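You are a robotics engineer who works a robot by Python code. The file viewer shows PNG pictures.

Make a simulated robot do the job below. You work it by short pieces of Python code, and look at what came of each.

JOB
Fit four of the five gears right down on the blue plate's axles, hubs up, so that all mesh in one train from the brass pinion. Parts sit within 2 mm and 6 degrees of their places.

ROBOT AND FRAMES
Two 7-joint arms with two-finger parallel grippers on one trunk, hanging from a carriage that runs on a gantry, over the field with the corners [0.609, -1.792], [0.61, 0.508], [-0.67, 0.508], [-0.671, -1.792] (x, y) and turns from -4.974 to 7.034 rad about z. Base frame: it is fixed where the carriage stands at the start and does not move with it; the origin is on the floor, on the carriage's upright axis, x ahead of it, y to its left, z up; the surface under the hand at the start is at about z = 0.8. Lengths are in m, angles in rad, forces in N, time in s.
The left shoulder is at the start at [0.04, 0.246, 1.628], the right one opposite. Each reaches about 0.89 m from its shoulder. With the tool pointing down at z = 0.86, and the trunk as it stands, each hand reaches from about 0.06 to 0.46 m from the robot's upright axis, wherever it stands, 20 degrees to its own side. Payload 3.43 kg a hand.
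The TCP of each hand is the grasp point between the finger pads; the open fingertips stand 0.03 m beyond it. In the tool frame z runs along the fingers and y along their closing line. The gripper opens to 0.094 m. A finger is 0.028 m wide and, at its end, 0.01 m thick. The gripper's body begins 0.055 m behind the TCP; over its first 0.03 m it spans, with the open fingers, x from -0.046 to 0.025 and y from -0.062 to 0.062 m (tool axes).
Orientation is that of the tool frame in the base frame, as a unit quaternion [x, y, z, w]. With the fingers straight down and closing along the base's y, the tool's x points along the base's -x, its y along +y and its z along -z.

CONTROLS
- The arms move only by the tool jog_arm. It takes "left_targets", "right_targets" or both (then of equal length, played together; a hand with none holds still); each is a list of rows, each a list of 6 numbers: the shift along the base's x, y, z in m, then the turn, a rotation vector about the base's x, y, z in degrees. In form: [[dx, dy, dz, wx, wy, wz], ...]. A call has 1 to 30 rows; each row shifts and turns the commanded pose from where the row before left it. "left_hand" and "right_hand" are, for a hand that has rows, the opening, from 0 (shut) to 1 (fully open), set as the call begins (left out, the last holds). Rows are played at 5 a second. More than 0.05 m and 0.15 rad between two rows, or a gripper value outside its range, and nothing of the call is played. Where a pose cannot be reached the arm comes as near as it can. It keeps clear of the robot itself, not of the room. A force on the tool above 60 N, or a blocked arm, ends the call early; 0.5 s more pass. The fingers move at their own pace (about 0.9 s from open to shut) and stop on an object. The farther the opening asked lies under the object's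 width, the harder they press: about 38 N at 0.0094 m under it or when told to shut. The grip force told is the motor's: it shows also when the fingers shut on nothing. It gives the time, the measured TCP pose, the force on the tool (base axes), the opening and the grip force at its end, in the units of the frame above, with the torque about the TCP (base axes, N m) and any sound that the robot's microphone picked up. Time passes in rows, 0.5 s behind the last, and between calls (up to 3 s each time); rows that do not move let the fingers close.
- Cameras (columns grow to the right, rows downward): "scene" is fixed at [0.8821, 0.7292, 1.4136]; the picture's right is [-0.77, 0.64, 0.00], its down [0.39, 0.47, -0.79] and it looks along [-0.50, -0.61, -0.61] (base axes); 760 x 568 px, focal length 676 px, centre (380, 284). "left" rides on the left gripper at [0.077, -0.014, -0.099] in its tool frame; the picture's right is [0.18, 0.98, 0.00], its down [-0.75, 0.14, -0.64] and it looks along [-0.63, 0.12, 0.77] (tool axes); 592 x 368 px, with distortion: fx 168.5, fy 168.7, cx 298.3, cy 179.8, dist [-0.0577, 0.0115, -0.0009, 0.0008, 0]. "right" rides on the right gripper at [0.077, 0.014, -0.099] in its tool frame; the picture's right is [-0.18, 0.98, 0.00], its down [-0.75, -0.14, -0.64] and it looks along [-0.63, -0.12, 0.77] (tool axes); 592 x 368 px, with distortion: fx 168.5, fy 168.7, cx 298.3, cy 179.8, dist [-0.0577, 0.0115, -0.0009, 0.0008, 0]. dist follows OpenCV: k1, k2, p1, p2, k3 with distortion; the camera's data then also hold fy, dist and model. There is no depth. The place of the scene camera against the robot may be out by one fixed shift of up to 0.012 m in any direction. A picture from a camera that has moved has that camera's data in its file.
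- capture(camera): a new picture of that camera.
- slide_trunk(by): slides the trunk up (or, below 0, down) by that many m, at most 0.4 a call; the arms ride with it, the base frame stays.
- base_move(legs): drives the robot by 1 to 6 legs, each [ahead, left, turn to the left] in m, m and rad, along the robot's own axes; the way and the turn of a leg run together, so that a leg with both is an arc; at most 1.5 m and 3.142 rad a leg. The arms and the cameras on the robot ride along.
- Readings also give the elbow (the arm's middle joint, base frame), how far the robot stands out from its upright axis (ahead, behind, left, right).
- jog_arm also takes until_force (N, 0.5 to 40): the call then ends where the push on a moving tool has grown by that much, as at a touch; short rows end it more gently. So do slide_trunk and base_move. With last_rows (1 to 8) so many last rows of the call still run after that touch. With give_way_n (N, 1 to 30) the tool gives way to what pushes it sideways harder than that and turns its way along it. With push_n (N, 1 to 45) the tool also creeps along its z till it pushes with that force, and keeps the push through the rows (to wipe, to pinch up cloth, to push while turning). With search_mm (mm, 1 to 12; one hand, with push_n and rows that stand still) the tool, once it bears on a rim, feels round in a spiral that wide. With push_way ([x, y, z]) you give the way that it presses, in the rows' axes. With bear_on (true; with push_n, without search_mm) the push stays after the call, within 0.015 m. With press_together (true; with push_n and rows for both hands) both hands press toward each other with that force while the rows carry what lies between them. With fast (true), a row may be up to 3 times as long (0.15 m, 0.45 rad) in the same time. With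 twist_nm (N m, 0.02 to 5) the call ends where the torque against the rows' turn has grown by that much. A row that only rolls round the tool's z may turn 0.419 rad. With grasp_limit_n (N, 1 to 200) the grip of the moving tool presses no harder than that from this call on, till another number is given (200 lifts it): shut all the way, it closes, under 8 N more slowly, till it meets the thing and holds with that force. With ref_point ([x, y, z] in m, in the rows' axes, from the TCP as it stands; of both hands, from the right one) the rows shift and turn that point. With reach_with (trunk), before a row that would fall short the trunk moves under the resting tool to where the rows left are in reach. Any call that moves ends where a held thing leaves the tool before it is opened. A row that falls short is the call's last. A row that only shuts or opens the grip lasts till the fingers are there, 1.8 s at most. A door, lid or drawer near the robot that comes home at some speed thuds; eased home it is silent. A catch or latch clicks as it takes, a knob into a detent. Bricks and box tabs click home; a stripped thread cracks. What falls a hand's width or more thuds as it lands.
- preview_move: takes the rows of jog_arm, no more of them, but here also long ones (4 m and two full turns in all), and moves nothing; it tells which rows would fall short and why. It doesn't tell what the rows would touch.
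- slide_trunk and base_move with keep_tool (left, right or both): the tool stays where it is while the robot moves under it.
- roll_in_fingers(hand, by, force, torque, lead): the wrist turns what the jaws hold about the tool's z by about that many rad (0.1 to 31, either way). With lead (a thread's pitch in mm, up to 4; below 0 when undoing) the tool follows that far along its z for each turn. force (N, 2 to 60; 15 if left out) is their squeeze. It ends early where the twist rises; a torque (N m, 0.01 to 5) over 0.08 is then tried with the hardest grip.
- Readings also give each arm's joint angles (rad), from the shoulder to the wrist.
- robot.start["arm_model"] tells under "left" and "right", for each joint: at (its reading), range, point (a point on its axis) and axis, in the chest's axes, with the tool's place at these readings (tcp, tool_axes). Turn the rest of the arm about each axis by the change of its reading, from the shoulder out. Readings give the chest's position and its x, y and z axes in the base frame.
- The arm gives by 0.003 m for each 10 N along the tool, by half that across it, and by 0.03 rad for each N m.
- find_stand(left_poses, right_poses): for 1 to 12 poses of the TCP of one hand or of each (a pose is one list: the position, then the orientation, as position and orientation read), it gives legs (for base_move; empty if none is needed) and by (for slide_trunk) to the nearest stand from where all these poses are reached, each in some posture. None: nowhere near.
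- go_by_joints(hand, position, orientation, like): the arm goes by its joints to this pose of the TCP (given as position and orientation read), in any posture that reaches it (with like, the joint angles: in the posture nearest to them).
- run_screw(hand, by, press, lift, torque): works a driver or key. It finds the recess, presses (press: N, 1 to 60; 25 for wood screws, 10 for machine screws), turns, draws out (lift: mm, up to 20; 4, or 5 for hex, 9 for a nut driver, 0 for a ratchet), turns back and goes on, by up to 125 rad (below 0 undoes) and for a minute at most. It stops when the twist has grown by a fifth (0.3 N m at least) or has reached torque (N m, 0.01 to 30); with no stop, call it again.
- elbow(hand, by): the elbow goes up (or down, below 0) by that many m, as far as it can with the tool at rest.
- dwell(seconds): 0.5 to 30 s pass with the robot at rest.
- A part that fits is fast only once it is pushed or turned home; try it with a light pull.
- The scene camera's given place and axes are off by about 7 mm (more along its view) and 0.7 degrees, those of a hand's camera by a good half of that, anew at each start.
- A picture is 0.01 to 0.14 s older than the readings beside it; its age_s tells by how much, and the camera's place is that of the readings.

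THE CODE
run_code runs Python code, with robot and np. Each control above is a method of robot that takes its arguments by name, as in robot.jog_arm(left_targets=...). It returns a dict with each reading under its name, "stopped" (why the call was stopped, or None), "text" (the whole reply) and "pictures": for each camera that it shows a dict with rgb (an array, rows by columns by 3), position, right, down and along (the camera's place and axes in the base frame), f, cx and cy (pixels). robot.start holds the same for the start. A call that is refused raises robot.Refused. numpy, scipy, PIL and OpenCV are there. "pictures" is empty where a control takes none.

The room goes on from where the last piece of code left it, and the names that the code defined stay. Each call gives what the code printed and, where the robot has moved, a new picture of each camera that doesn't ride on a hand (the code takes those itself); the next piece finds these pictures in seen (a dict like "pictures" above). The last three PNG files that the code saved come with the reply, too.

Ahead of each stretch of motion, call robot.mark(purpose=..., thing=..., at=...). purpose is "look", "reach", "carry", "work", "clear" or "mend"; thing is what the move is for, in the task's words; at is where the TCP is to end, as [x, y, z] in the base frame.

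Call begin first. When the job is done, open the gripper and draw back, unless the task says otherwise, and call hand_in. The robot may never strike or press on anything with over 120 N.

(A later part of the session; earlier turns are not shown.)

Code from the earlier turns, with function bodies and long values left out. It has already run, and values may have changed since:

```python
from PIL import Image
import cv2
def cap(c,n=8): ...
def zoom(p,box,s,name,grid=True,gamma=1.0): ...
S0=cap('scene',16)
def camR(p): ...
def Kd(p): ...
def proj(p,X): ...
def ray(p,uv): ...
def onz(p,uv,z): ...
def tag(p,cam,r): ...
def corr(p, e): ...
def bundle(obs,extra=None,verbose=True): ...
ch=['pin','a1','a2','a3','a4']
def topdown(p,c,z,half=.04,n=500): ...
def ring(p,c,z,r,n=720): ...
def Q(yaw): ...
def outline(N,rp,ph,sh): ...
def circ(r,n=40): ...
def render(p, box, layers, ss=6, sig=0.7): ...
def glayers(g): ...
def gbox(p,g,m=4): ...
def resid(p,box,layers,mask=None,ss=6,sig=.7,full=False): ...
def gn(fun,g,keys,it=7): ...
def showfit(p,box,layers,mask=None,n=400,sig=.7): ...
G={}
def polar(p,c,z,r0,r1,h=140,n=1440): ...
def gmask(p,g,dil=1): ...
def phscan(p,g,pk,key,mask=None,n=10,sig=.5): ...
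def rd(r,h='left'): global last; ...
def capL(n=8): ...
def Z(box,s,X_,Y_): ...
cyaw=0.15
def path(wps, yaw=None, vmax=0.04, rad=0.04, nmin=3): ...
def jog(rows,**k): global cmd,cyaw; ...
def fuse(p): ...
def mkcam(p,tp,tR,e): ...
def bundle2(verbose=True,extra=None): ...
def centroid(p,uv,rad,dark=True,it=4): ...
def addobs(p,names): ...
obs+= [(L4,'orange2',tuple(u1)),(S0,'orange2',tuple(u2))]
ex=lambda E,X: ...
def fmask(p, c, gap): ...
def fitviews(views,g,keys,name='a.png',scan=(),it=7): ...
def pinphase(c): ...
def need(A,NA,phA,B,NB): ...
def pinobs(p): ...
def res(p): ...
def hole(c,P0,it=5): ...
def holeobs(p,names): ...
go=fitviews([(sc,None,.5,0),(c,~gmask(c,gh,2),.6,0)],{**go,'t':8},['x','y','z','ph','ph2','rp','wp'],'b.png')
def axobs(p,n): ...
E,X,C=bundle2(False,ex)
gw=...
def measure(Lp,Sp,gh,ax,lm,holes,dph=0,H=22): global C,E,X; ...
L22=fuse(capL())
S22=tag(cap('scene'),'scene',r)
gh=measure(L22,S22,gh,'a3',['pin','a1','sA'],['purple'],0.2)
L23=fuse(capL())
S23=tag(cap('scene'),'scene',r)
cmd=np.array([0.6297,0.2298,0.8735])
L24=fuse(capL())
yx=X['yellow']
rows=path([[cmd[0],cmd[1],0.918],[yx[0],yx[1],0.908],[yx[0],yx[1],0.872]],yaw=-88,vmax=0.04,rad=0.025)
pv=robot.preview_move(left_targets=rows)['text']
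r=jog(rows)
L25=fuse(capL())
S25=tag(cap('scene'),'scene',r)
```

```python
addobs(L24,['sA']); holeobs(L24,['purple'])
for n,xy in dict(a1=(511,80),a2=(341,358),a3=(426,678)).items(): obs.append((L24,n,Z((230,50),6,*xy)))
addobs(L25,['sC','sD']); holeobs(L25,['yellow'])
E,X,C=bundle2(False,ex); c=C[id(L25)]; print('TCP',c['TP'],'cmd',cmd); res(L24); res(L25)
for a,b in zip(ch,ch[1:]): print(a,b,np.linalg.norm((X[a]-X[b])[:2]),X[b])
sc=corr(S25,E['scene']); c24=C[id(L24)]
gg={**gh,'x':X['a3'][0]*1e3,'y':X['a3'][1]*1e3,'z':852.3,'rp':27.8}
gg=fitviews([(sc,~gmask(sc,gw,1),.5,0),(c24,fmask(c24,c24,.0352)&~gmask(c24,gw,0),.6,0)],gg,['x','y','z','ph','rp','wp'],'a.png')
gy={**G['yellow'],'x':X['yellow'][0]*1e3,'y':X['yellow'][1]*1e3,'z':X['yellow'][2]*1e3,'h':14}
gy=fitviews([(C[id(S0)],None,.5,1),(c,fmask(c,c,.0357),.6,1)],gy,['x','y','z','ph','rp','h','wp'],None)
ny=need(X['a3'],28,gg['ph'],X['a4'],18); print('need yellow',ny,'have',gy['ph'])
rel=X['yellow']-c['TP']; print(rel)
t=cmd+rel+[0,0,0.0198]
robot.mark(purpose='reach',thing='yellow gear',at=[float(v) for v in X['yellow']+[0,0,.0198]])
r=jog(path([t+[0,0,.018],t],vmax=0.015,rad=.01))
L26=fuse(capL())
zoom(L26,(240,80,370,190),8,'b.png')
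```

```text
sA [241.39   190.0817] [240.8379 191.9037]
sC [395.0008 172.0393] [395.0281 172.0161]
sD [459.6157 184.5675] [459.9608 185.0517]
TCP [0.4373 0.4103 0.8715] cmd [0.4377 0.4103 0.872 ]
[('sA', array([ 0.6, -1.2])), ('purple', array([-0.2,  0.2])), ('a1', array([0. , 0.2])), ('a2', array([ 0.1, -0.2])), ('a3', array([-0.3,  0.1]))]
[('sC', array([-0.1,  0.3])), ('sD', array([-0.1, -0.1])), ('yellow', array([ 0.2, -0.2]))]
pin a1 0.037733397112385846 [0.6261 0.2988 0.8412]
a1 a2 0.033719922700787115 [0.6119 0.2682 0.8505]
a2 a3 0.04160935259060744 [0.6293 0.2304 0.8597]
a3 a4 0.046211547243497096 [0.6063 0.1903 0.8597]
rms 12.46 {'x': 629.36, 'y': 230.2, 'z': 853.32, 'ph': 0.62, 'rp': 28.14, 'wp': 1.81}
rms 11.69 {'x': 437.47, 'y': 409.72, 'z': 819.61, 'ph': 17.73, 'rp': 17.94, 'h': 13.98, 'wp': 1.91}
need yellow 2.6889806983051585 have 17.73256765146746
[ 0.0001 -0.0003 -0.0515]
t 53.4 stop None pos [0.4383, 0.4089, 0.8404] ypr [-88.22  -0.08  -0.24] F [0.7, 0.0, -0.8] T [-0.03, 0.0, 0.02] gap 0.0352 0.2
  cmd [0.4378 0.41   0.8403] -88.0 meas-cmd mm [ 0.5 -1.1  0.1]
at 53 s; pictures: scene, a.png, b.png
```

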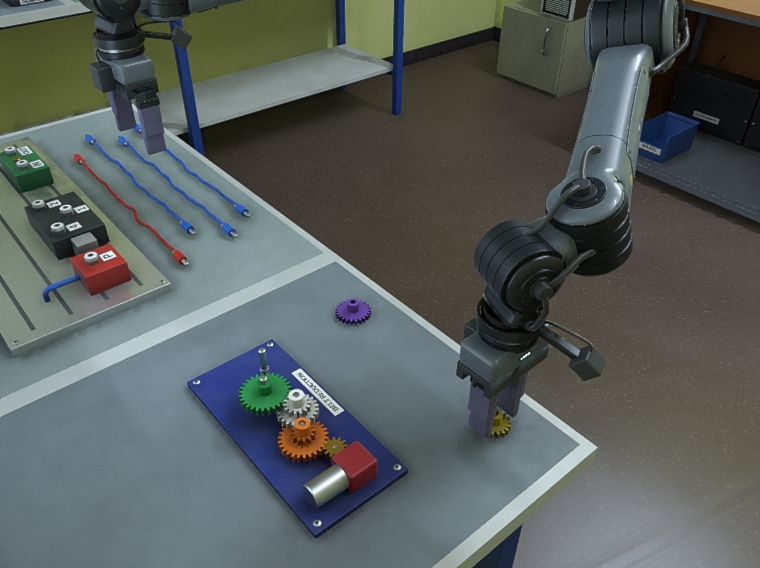

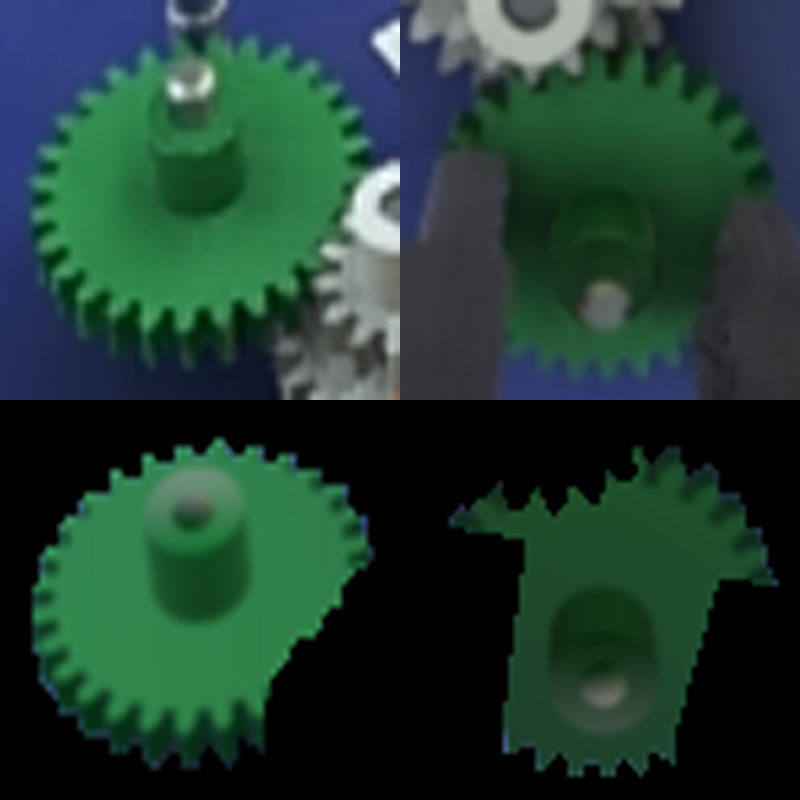

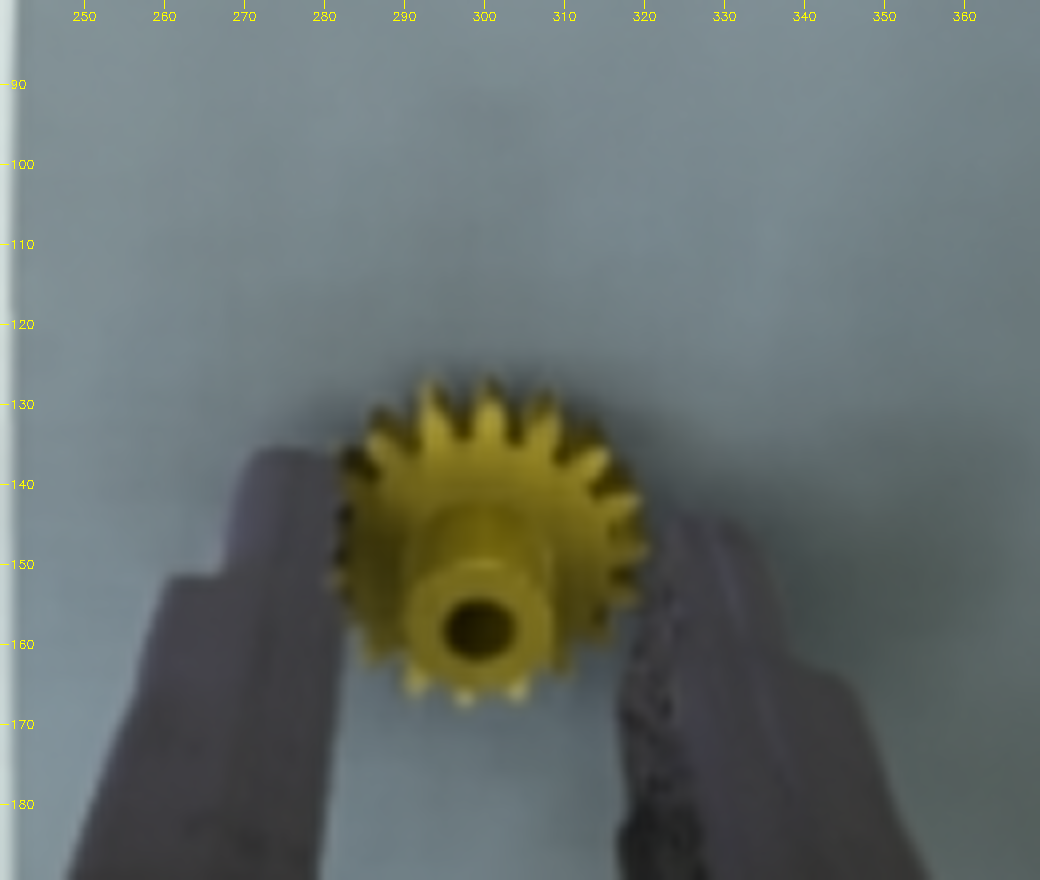

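```python
obs[:]=[o for o in obs if not(o[0] is L24 and o[1]=='sA')]
r=jog([[0]*6],left_hand=0.0)
L27=fuse(capL(4))
assert 0.013<r['left_finger_gap']<0.018
c=mkcam(L27,L27['fp'],L27['fR'],E['left'])
gh={**gy,'x':c['TP'][0]*1e3,'y':c['TP'][1]*1e3+.5,'z':c['TP'][2]*1e3-20}
gh=fitviews([(c,fmask(c,c,.0147),.6,1)],gh,['x','y','ph','wp'],None)
off=np.array([gh['x'],gh['y'],gh['z']])-c['TP']*1e3; dy=(ny-gh['ph']+10)%20-10; print(off,dy)
t=np.array([X['a4'][0],X['a4'][1]-off[1]/1e3,0.9055])
rows=path([[cmd[0],cmd[1],0.888],[0.51,0.315,0.924],t+[0,0,0.018],t],yaw=cyaw+dy,vmax=0.036,rad=0.03)
pv=robot.preview_move(left_targets=rows)['text']; print(pv); assert pv.startswith('every')
robot.mark(purpose='carry',thing='yellow gear',at=[0.606,0.190,0.873])
r=jog(rows)
L28=fuse(capL()); S28=tag(cap('scene'),'scene',r)
zoom(L28,(210,0,400,190),6,'b.png'); zoom(S28,(215,280,345,430),8,'c.png')
gh=measure(L28,S28,gh,'a4',['a1','sA','sB'],['purple'],dy); print('need',ny)
```

```text
t 54.1 stop None pos [0.4382, 0.4089, 0.8404] ypr [-88.22  -0.08  -0.24] F [0.3, 0.1, 0.2] T [-0.01, 0.0, -0.02] gap 0.0149 37.8
  cmd [0.4378 0.41   0.8403] -88.0 meas-cmd mm [ 0.4 -1.1  0.1]
rms 9.77 {'x': 436.66, 'y': 409.79, 'ph': 14.27, 'wp': 1.04}
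[ -0.6495   0.3799 -20.    ] 8.414274122715273
every row is in reach
t 57.4 stop None pos [0.6063, 0.1885, 0.9054] ypr [-79.61  -0.25  -0.06] F [-0.2, -0.1, -0.4] T [-0.03, 0.05, -0.04] gap 0.0149 37.7
  cmd [0.6063 0.1899 0.9055] -79.59 meas-cmd mm [ 0.  -1.4 -0.1]
sA [257.8462 149.303 ] [258.2624 148.8392]
sB [327.7776 171.1811] [336.3539 166.9033]
a1 [378.948   16.0572] [379.671  16.585]
TCP [0.6056 0.1884 0.9057] cmd [0.6063 0.1899 0.9055]
[('sA', array([0.1, 0.2])), ('sB', array([-7.9,  3.9])), ('purple', array([ 0.4, -0.2])), ('a1', array([-0.1, -0.3]))]
rms 12.4 {'x': 605.39, 'y': 188.1, 'z': 884.33, 'ph': 21.63, 'rp': 17.74, 't': 8.43, 'wp': 0.53}
gear-TCP [ -0.2397  -0.3193 -21.3719] axle-gear [ 1.0436  2.2933 -2.583 ]
need 2.6889806983051585
at 57 s; pictures: scene, b.png, c.png, a.png
```

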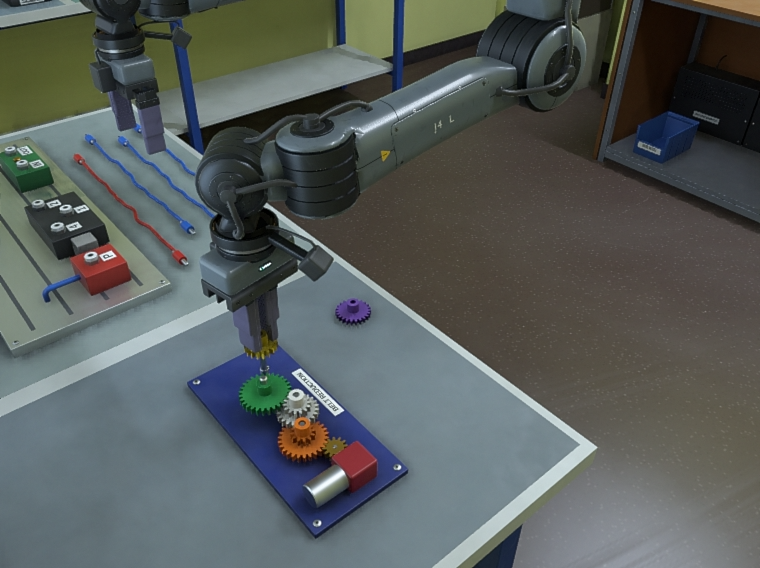

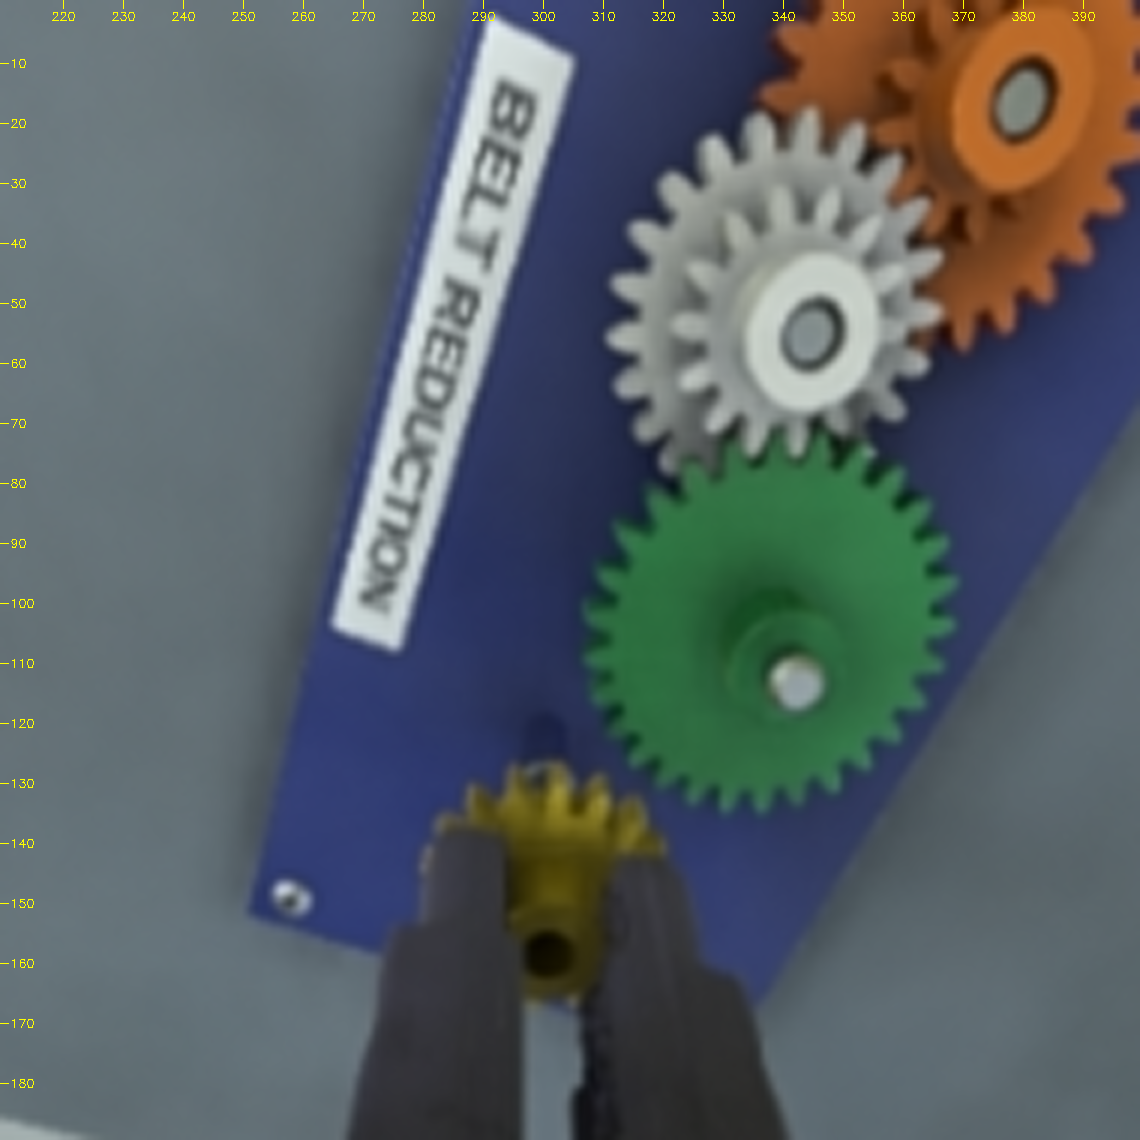

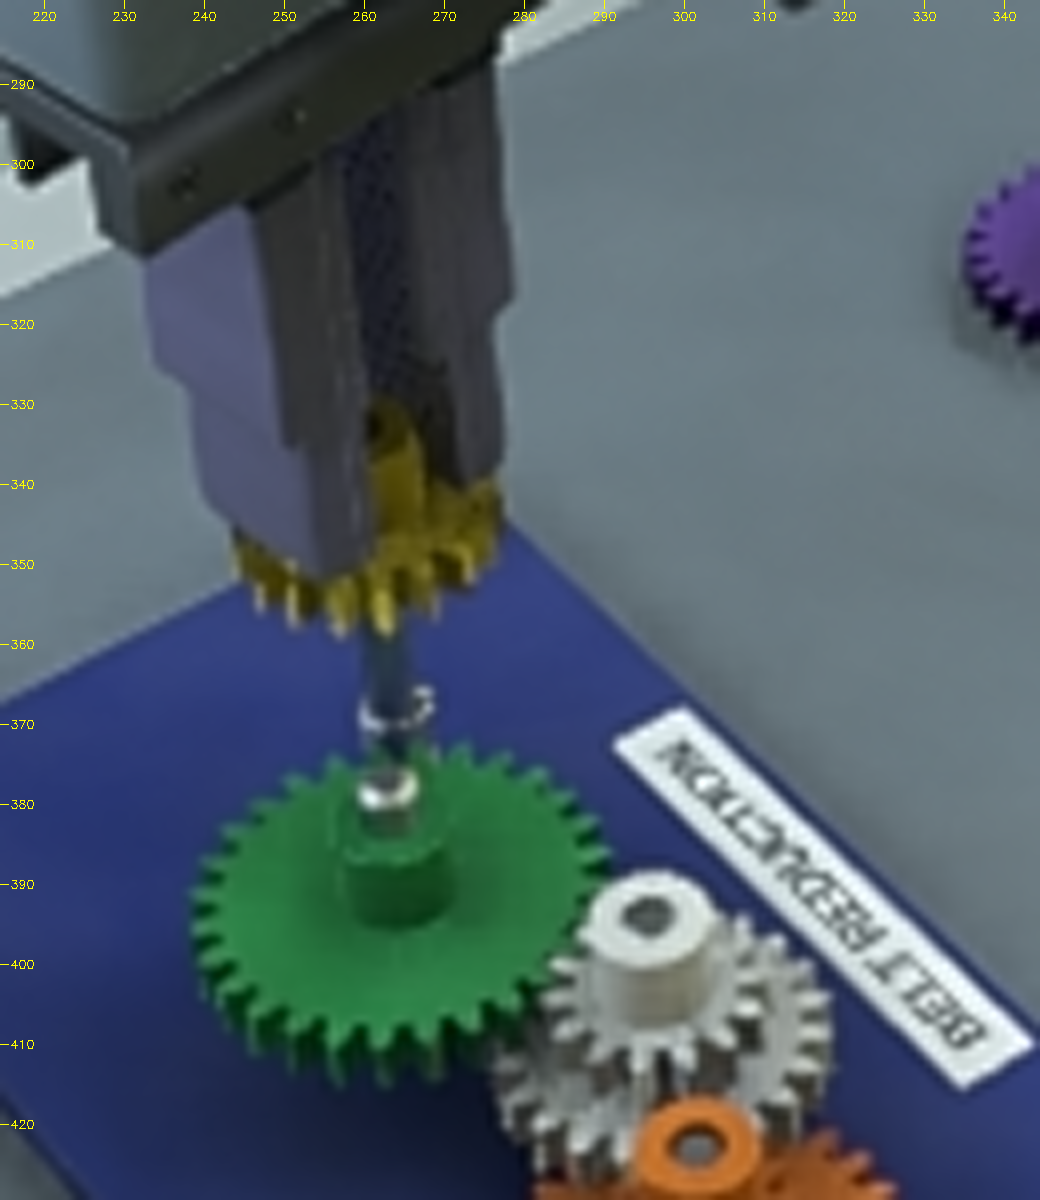

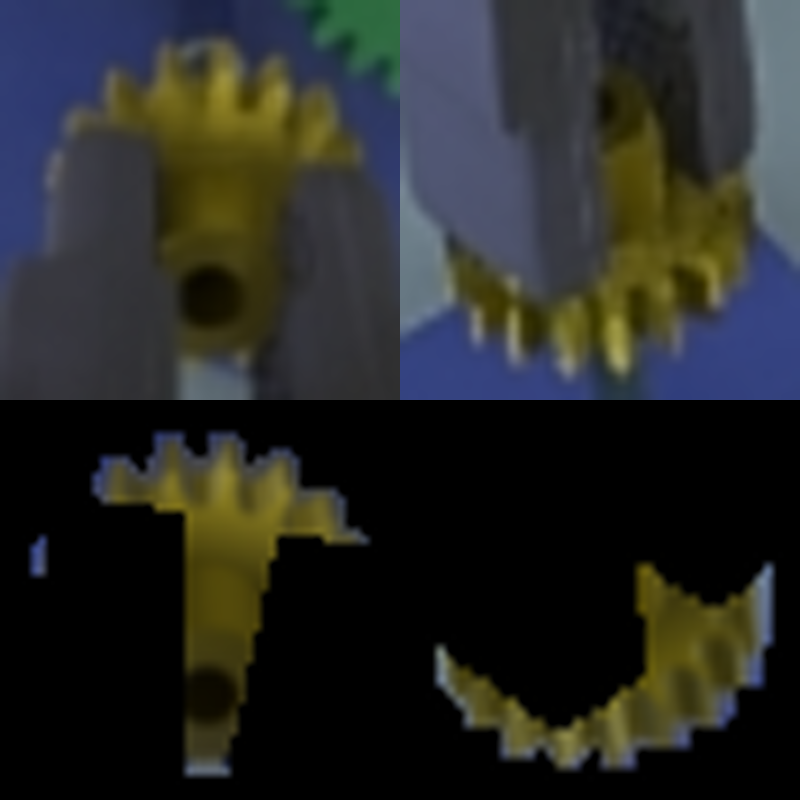

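```python
obs[:]=[o for o in obs if not(o[0] is L28 and o[1] in('sB','a1'))]
for n,xy in dict(a1=(1023,100),a2=(812,334),a3=(798,683)).items(): obs.append((L28,n,Z((210,0),6,*xy)))
E,X,C=bundle2(False,ex); c=C[id(L28)]; print('TCP',c['TP'],'cmd',cmd); res(L28)
for a,b in zip(ch,ch[1:]): print(a,b,np.linalg.norm((X[a]-X[b])[:2]),X[b])
sc=corr(S28,E['scene'])
gg=fitviews([(sc,~gmask(sc,gw,1),.5,0),(c,~gmask(c,gw,0),.6,1)],gg,['x','y','z','ph','rp','wp'],None)
ny=need(X['a3'],28,gg['ph'],X['a4'],18); print('need',ny)
ims=[]
for Lp in (L26,L27,L28):
    cc=mkcam(Lp,c['TP'],c['TR'],E['left']); h_=hole(cc,c['TP']+[0,.0005,-.0203]); print((h_[0]-c['TP'])*1e3,h_[1])
    a,v=ring(cc,h_[0],h_[0][2]-.0142,.0178); v=v[:,0]-v[:,2]; w=np.clip(np.cos((a-np.radians(98))*2.2),0,None)*(abs(a-np.radians(98))<.8)
    v=(v-np.average(v,weights=w))*w; print('ph',np.degrees(np.angle(np.sum(v*np.exp(18j*a)))/18))
    t_=topdown(cc,h_[0],h_[0][2]-.0142,half=.025)
    for k in range(18):
        an=np.radians(ny+20*k); cv2.line(t_,(int(250+150*np.cos(an)),int(250-150*np.sin(an))),(int(250+200*np.cos(an)),int(250-200*np.sin(an))),(255,0,0),1)
    ims.append(t_)
print('axle-hole',(X['a4']-h_[0])*1e3)
Image.fromarray(np.hstack(ims)).save('a.png')
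```

```text
TCP [0.6058 0.1886 0.9053] cmd [0.6063 0.1899 0.9055]
[('sA', array([-0.1,  0.5])), ('purple', array([ 0.1, -0.2])), ('a1', array([-0.2,  0. ])), ('a2', array([-0. , -0.1])), ('a3', array([ 0.1, -0.1]))]
pin a1 0.037720889471782044 [0.6261 0.2988 0.8413]
a1 a2 0.0338416020538105 [0.612  0.2681 0.8505]
a2 a3 0.0416678130181749 [0.6294 0.2302 0.8598]
a3 a4 0.04603921782963359 [0.6064 0.1904 0.8598]
rms 9.9 {'x': 629.43, 'y': 229.73, 'z': 853.0, 'ph': 0.72, 'rp': 28.02, 'wp': 1.81}
need 2.383822140561392
[ -1.3989   0.2419 -20.3   ] [299.2165 158.3012]
ph 6.24706297221622
[  0.108    0.3141 -20.3   ] [300.8809 158.7512]
ph 5.877604672694192
[ -0.0826   0.3516 -20.3   ] [300.6905 158.6515]
ph 5.760073103228428
axle-hole [  0.6502   1.3816 -25.2351]
at 57 s; pictures: a.png
```

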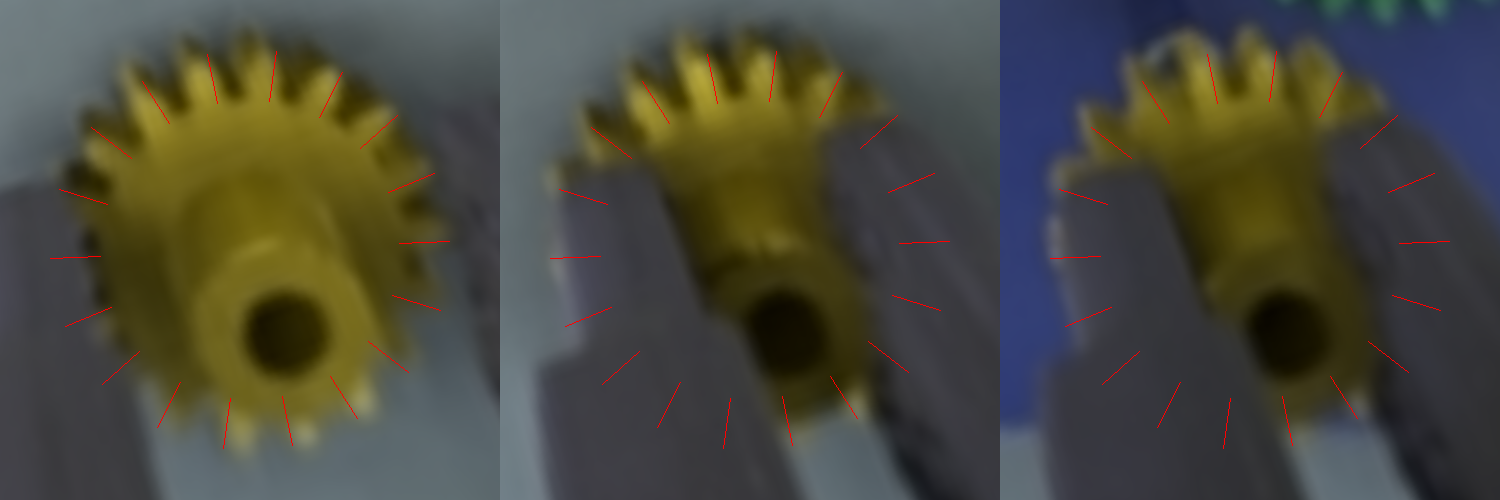

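```python
r=jog(path([cmd+[0.0006,0.0014,-0.001]],yaw=cyaw-3.2,nmin=2))
L29=fuse(capL()); S29=tag(cap('scene'),'scene',r)
addobs(L29,['sA']); holeobs(L29,['purple']); axobs(L29,'a3'); axobs(L29,'a1')
E,X,C=bundle2(False,ex); c=C[id(L29)]; print('TCP',c['TP'],'cmd',cmd); res(L29)
h_=hole(c,c['TP']+[0,.0005,-.0203]); print('axle-hole',(X['a4']-h_[0])*1e3)
a,v=ring(c,h_[0],h_[0][2]-.0142,.0178); v=v[:,0]-v[:,2]; w=np.clip(np.cos((a-np.radians(95))*2.2),0,None)*(abs(a-np.radians(95))<.8)
v=(v-np.average(v,weights=w))*w; print('ph',np.degrees(np.angle(np.sum(v*np.exp(18j*a)))/18),'need',ny)
zoom(L29,(240,80,380,190),8,'b.png')
```

```text
t 58.2 stop None pos [0.6074, 0.192, 0.9049] ypr [-82.62   0.    -0.  ] F [-0.3, 0.3, 1.0] T [-0.03, -0.03, -0.01] gap 0.0149 38.2
  cmd [0.6069 0.1913 0.9045] -82.79 meas-cmd mm [0.5 0.7 0.4]
sA [258.3254 153.5762] [258.4659 152.8853]
a3 [337.709  114.9128] [337.8958 114.6489]
a1 [369.5933  16.3038] [369.9312  15.5272]
TCP [0.6076 0.1919 0.9045] cmd [0.6069 0.1913 0.9045]
[('sA', array([-0.1,  0.4])), ('purple', array([ 0.1, -0.2])), ('a3', array([ 0. , -0.1])), ('a1', array([-0.,  0.]))]
axle-hole [ -1.0898  -1.9356 -24.3639]
ph 3.263821651009807 need 2.383822140561392
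at 58 s; pictures: scene, b.png
```

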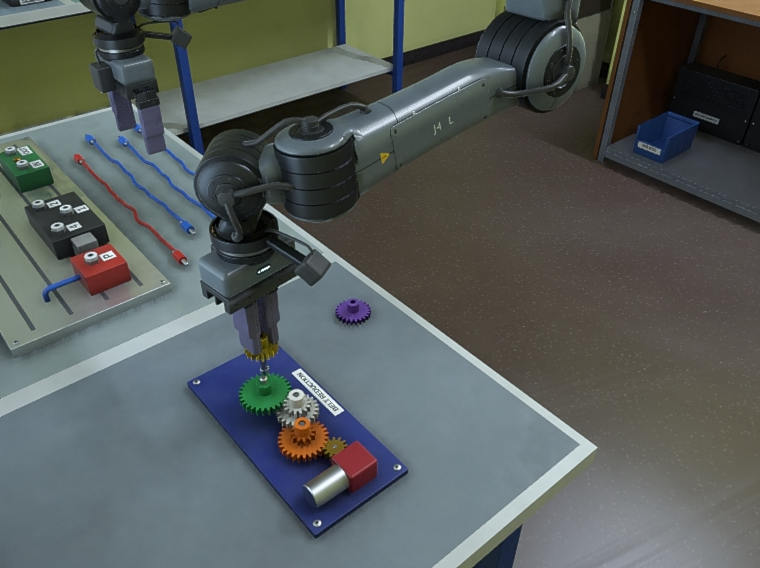

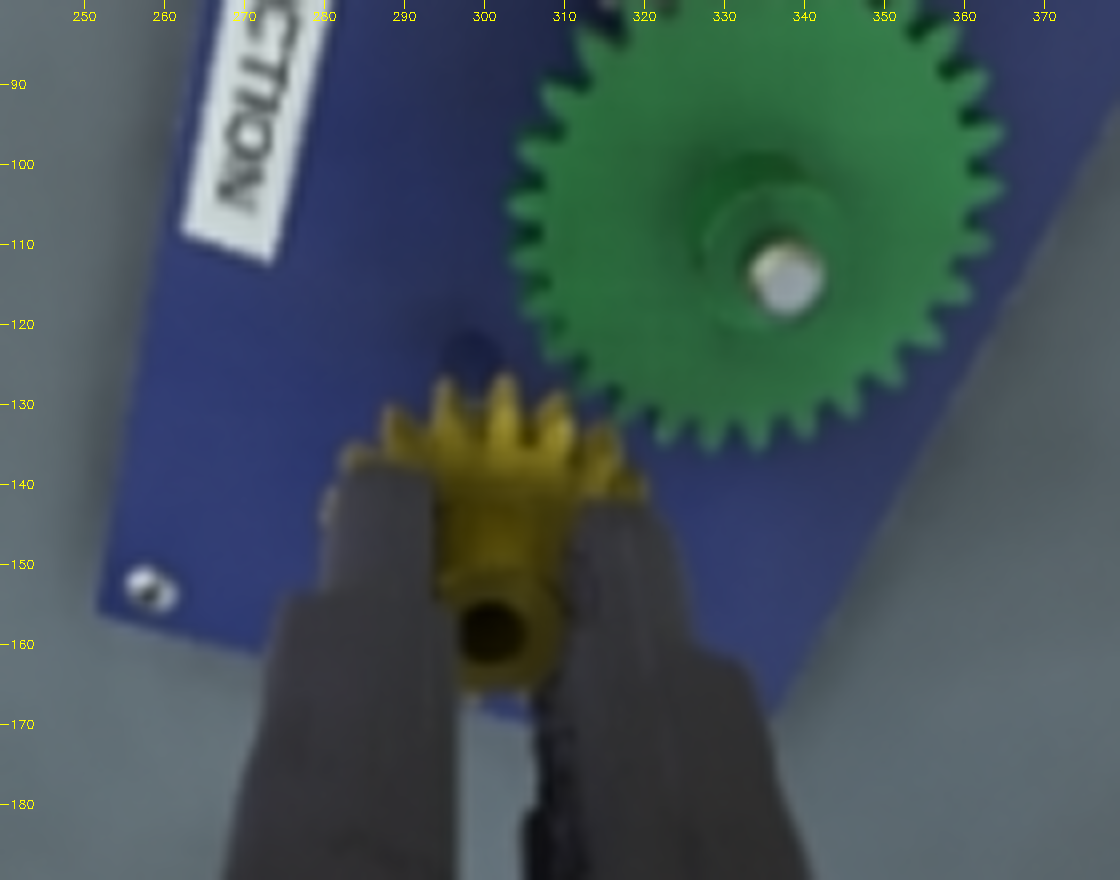

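```python
rows=[[-0.0005,-0.001,-0.0005,0,0,-0.6],[0,0,-0.001,0,0,0],[0,0,-0.0015,0,0,0],[0,0,-0.0015,0,0,0],[0,0,-0.002,0,0,0]]+[[0,0,-0.004,0,0,0]]*4+[[0,0,-0.002,0,0,0]]*7
r=jog(rows,until_force=9)
L30=fuse(capL()); S30=tag(cap('scene'),'scene',r); print(L30['fp'])
zoom(L30,(240,70,390,190),8,'b.png'); zoom(S30,(215,300,345,430),8,'c.png')
```

```text
t 62.0 stop stopped in row 16 (left hand): the force on the tool changed by as much as was asked; the commanded pose now lies on the row's line, as far along as the tool got pos [0.6072, 0.1897, 0.873] ypr [-83.35   0.08  -0.09] F [-0.8, -0.4, 0.1] T [0.0, -0.02, 0.01] gap 0.0149 38.2
  cmd [0.6064 0.1903 0.868 ] -83.39 meas-cmd mm [ 0.8 -0.6  5. ]
[0.6065 0.19   0.8725]
at 62 s; pictures: scene, b.png, c.png
```

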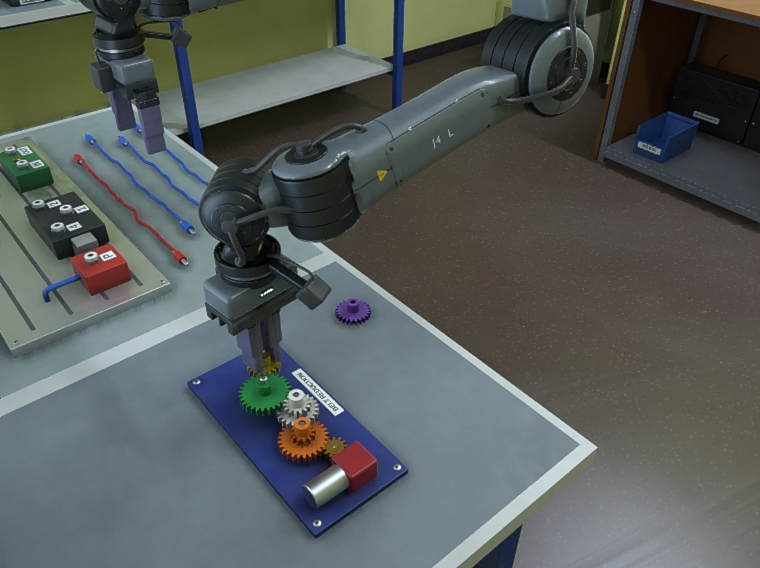

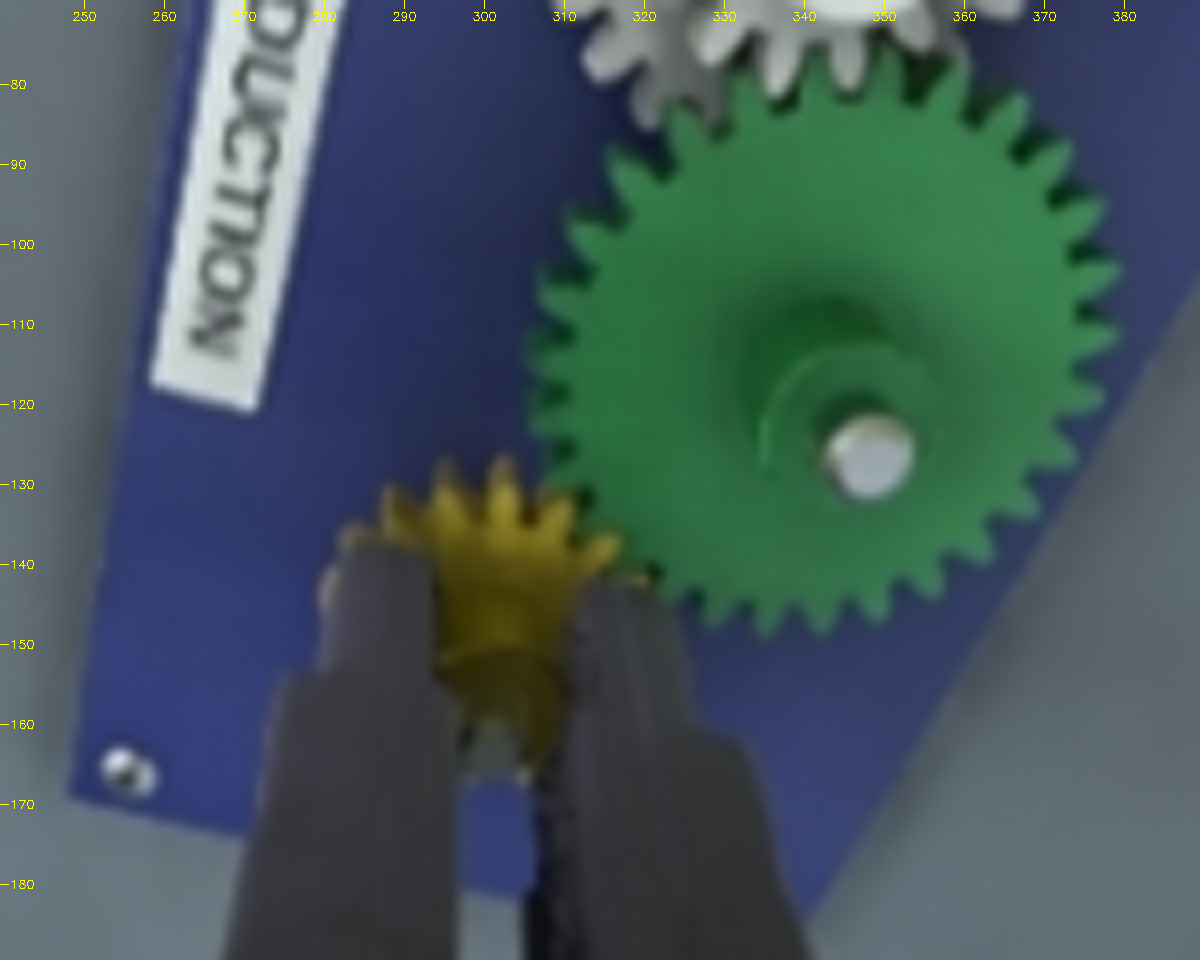

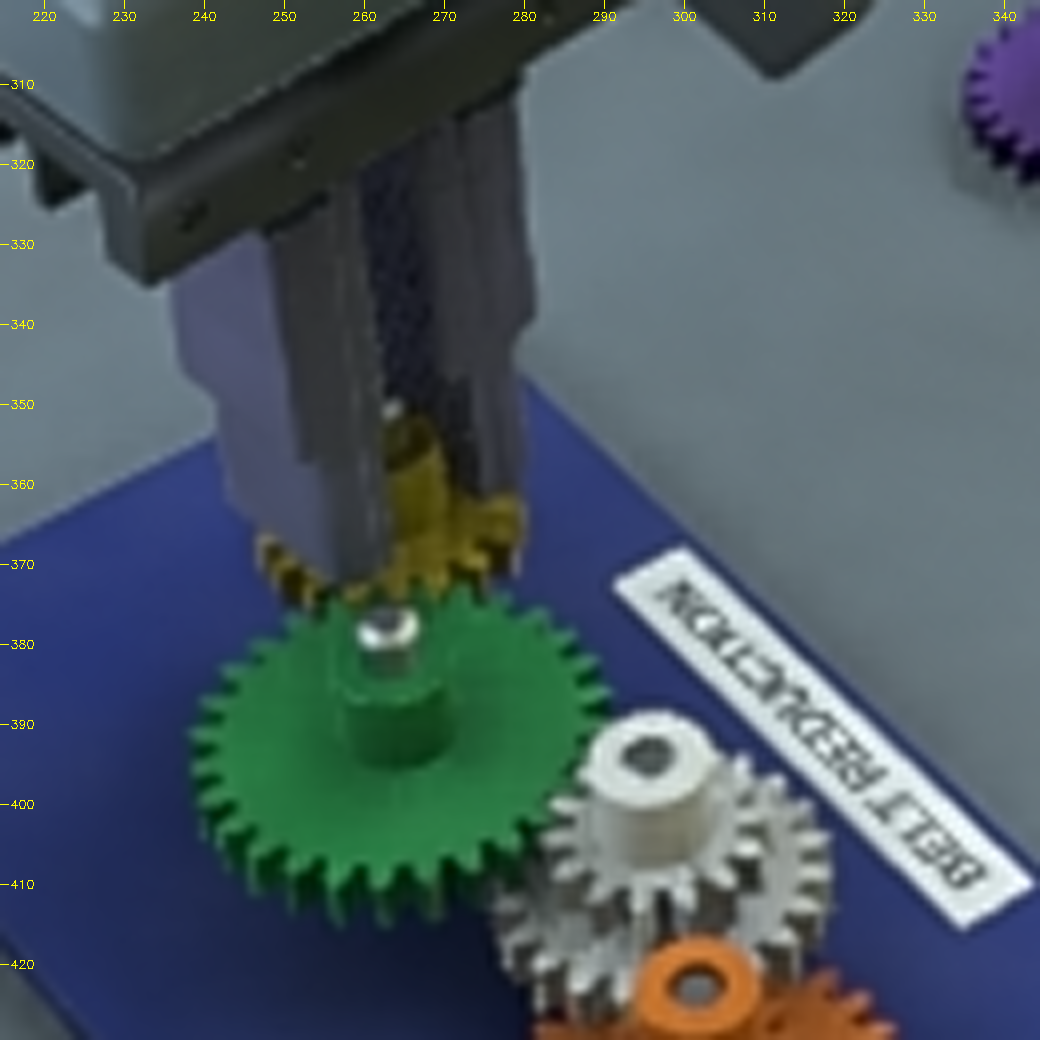

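```python
cmd=np.array([0.6065,0.190,0.8726])
robot.mark(purpose='clear',thing='yellow gear',at=[0.53,0.23,0.99])
r=jog([[0]*6],left_hand=0.4)
L31=fuse(capL())
r=jog(path([[cmd[0],cmd[1],0.935],[0.53,0.23,0.99]],vmax=0.035,rad=0.025))
L32=fuse(capL()); S32=tag(cap('scene',12),'scene',r)
addobs(L31,['sA']); holeobs(L31,['purple']); axobs(L31,'a3')
addobs(L32,['sA','sC']); pinobs(L32)
E,X,C=bundle2(False,ex); res(L31); res(L32)
c=C[id(L32)]; c31=C[id(L31)]; sc=corr(S32,E['scene'])
gy={**gy,'x':X['a4'][0]*1e3,'y':X['a4'][1]*1e3,'z':852.5,'ph':2.5}
allg=dict(orange=go,white=gw,green=gg,yellow=gy)
for (n,g_),ax in zip(allg.items(),ch[1:]):
    vs=[]
    for p,sg in [(sc,.5),(c,.6)]+([(c31,.6)] if n!='orange' else []):
        m=np.ones(p['img'].shape[:2],bool)
        for k,o in allg.items():
            if k!=n: m&=~gmask(p,o,0) if not(p is c31 and k=='orange') else True
        if p is not sc: m&=fmask(p,p,.0376)
        vs.append((p,m,sg,0))
    print(n,'axle',X[ax]*1e3); fitviews(vs,{**g_,'tx':0,'ty':0},['x','y','z','ph','tx','ty'],None)
print('purple now',hole(sc,X['purple'])[0],X['purple'])
zoom(L31,(240,20,410,190),6,'a.png'); zoom(L32,(290,30,430,170),7,'b.png'); zoom(S32,(220,335,360,475),8,'c.png')
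```

```text
t 63.0 stop None pos [0.6072, 0.1897, 0.873] ypr [-83.35   0.08  -0.09] F [-0.5, 0.5, -0.2] T [0.0, 0.03, -0.01] gap 0.038 0.1
  cmd [0.6065 0.19   0.8726] -83.39 meas-cmd mm [ 0.7 -0.3  0.4]
t 64.9 stop None pos [0.5308, 0.2314, 0.9915] ypr [-83.51   0.    -0.  ] F [0.9, -0.1, -0.2] T [0.02, -0.02, -0.01] gap 0.038 0.0
  cmd [0.53 0.23 0.99] -83.39 meas-cmd mm [0.8 1.4 1.5]
sA [255.4627 166.3834] [251.3967 165.4023]
a3 [348.3743 127.2282] [348.37   127.1844]
sA [302.4381 157.0879] [302.9364 156.9593]
sC [368.6399 -19.8165] [352.8118 -19.8034]
pin [377.1753  49.9267] [378.0172  50.138 ]
[('sA', array([4. , 0.7])), ('purple', array([-0.2, -0.2])), ('a3', array([-0.2, -0.1]))]
[('sA', array([-0.4,  0.1])), ('sC', array([15.4,  0.1])), ('pin', array([-0.8, -0.2]))]
orange axle [626.1508 298.8771 841.4131]
rms 13.12 {'x': 626.35, 'y': 299.2, 'z': 843.92, 'ph': 15.91, 'tx': -0.12, 'ty': -0.57}
white axle [612.0006 268.1317 850.5645]
rms 18.34 {'x': 611.92, 'y': 268.32, 'z': 852.75, 'ph': 8.73, 'tx': -0.97, 'ty': 0.54}
green axle [629.4746 230.2429 859.8061]
rms 9.61 {'x': 629.81, 'y': 230.11, 'z': 853.45, 'ph': 0.53, 'tx': -0.16, 'ty': 0.9}
yellow axle [606.4232 190.3887 859.8335]
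rms 13.5 {'x': 606.49, 'y': 190.35, 'z': 852.63, 'ph': 0.78, 'tx': 1.27, 'ty': -0.2}
purple now [0.4388 0.1489 0.8201] [0.439  0.1489 0.8201]
at 65 s; pictures: scene, a.png, b.png, c.png
```

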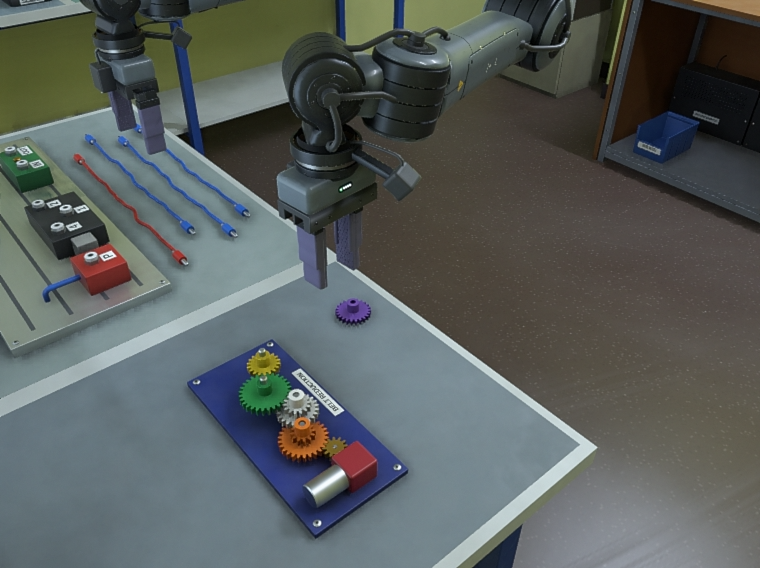

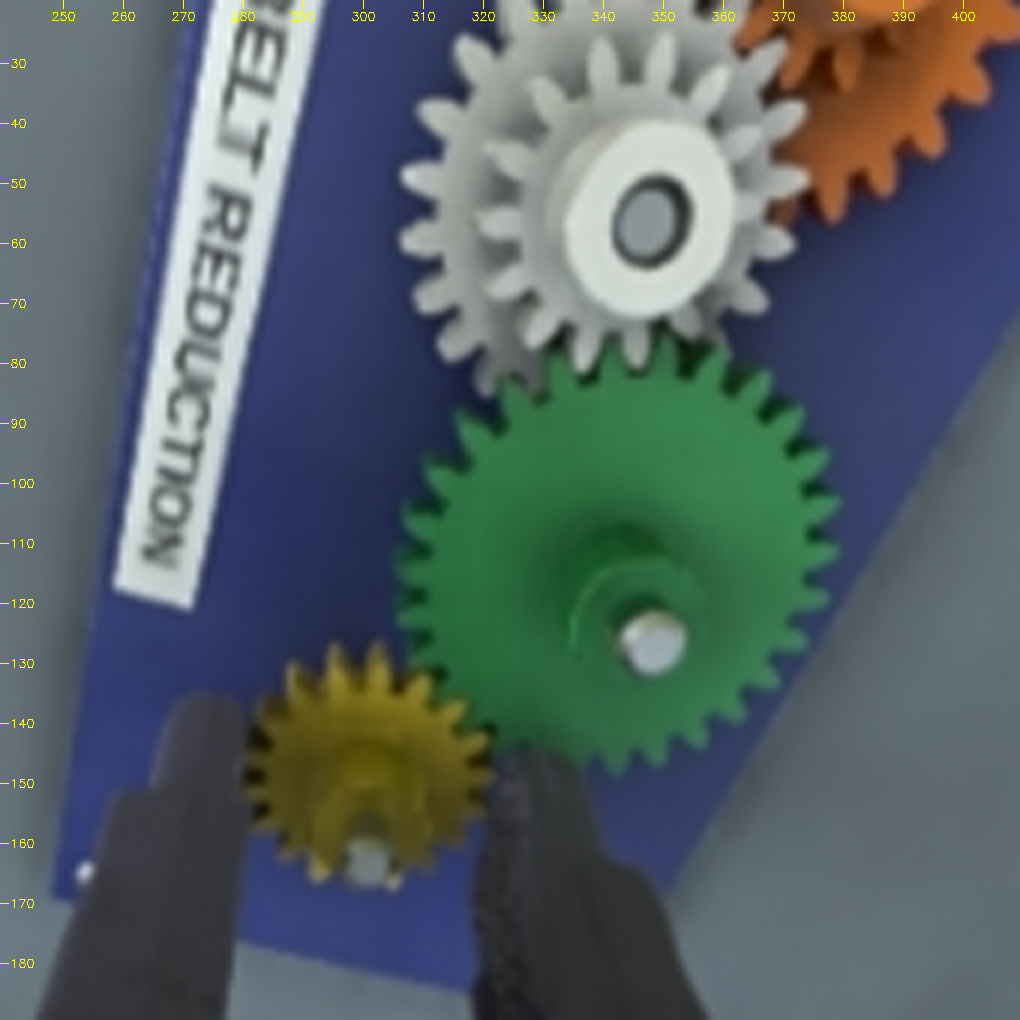

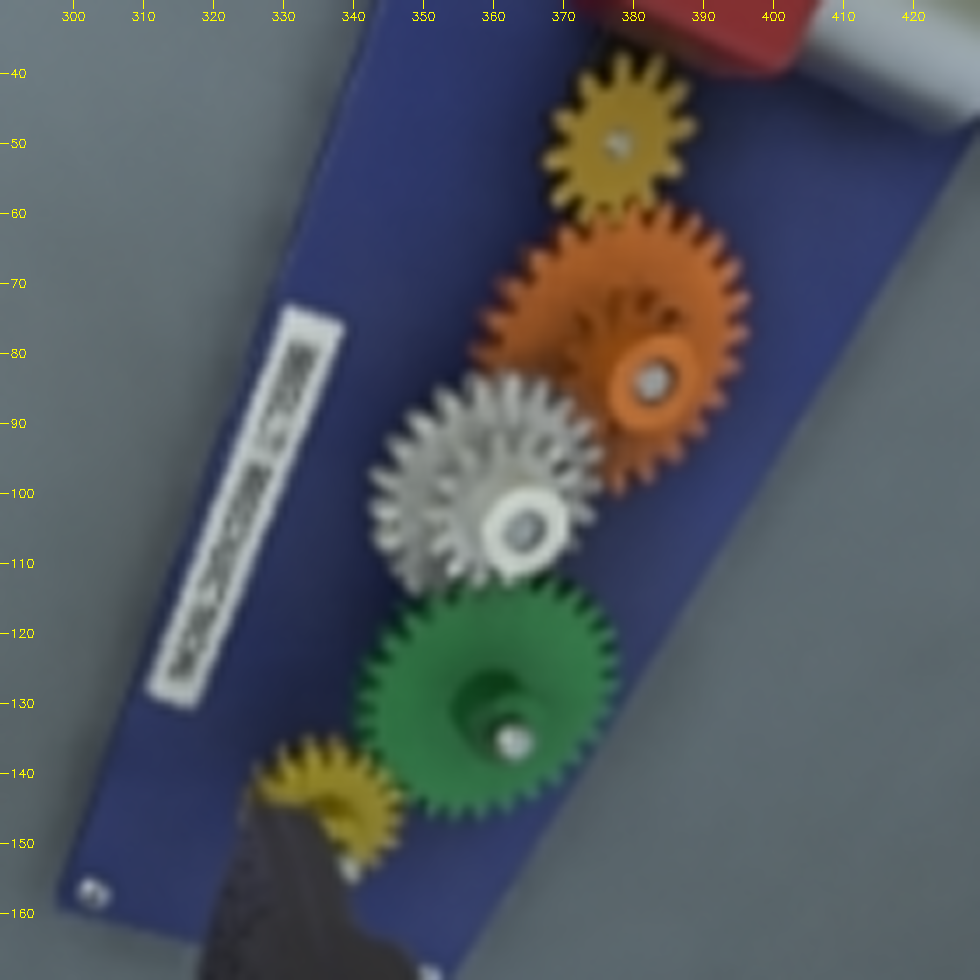

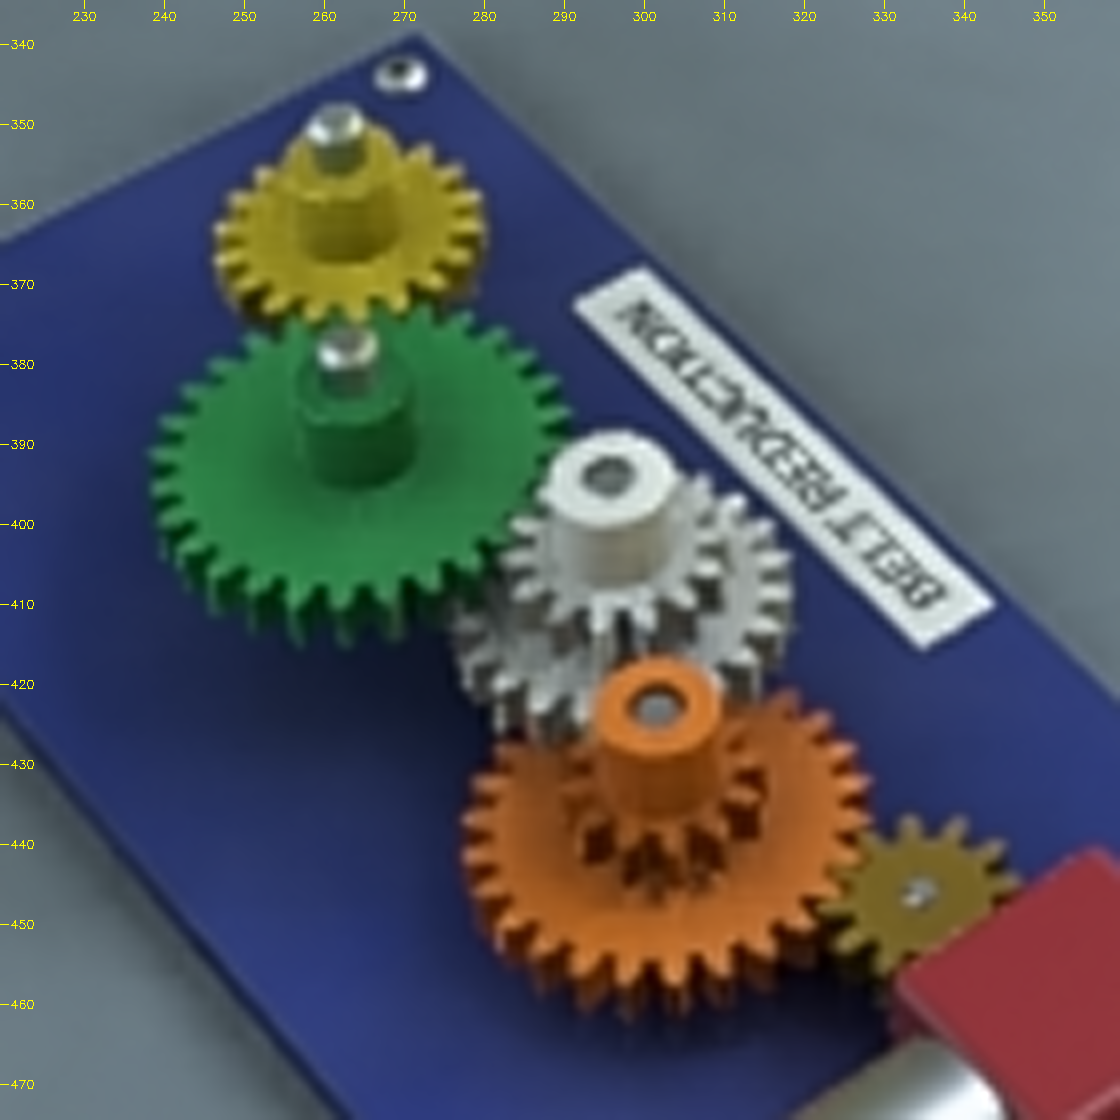

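Request:
hand_in()

```text
Handed in.
```

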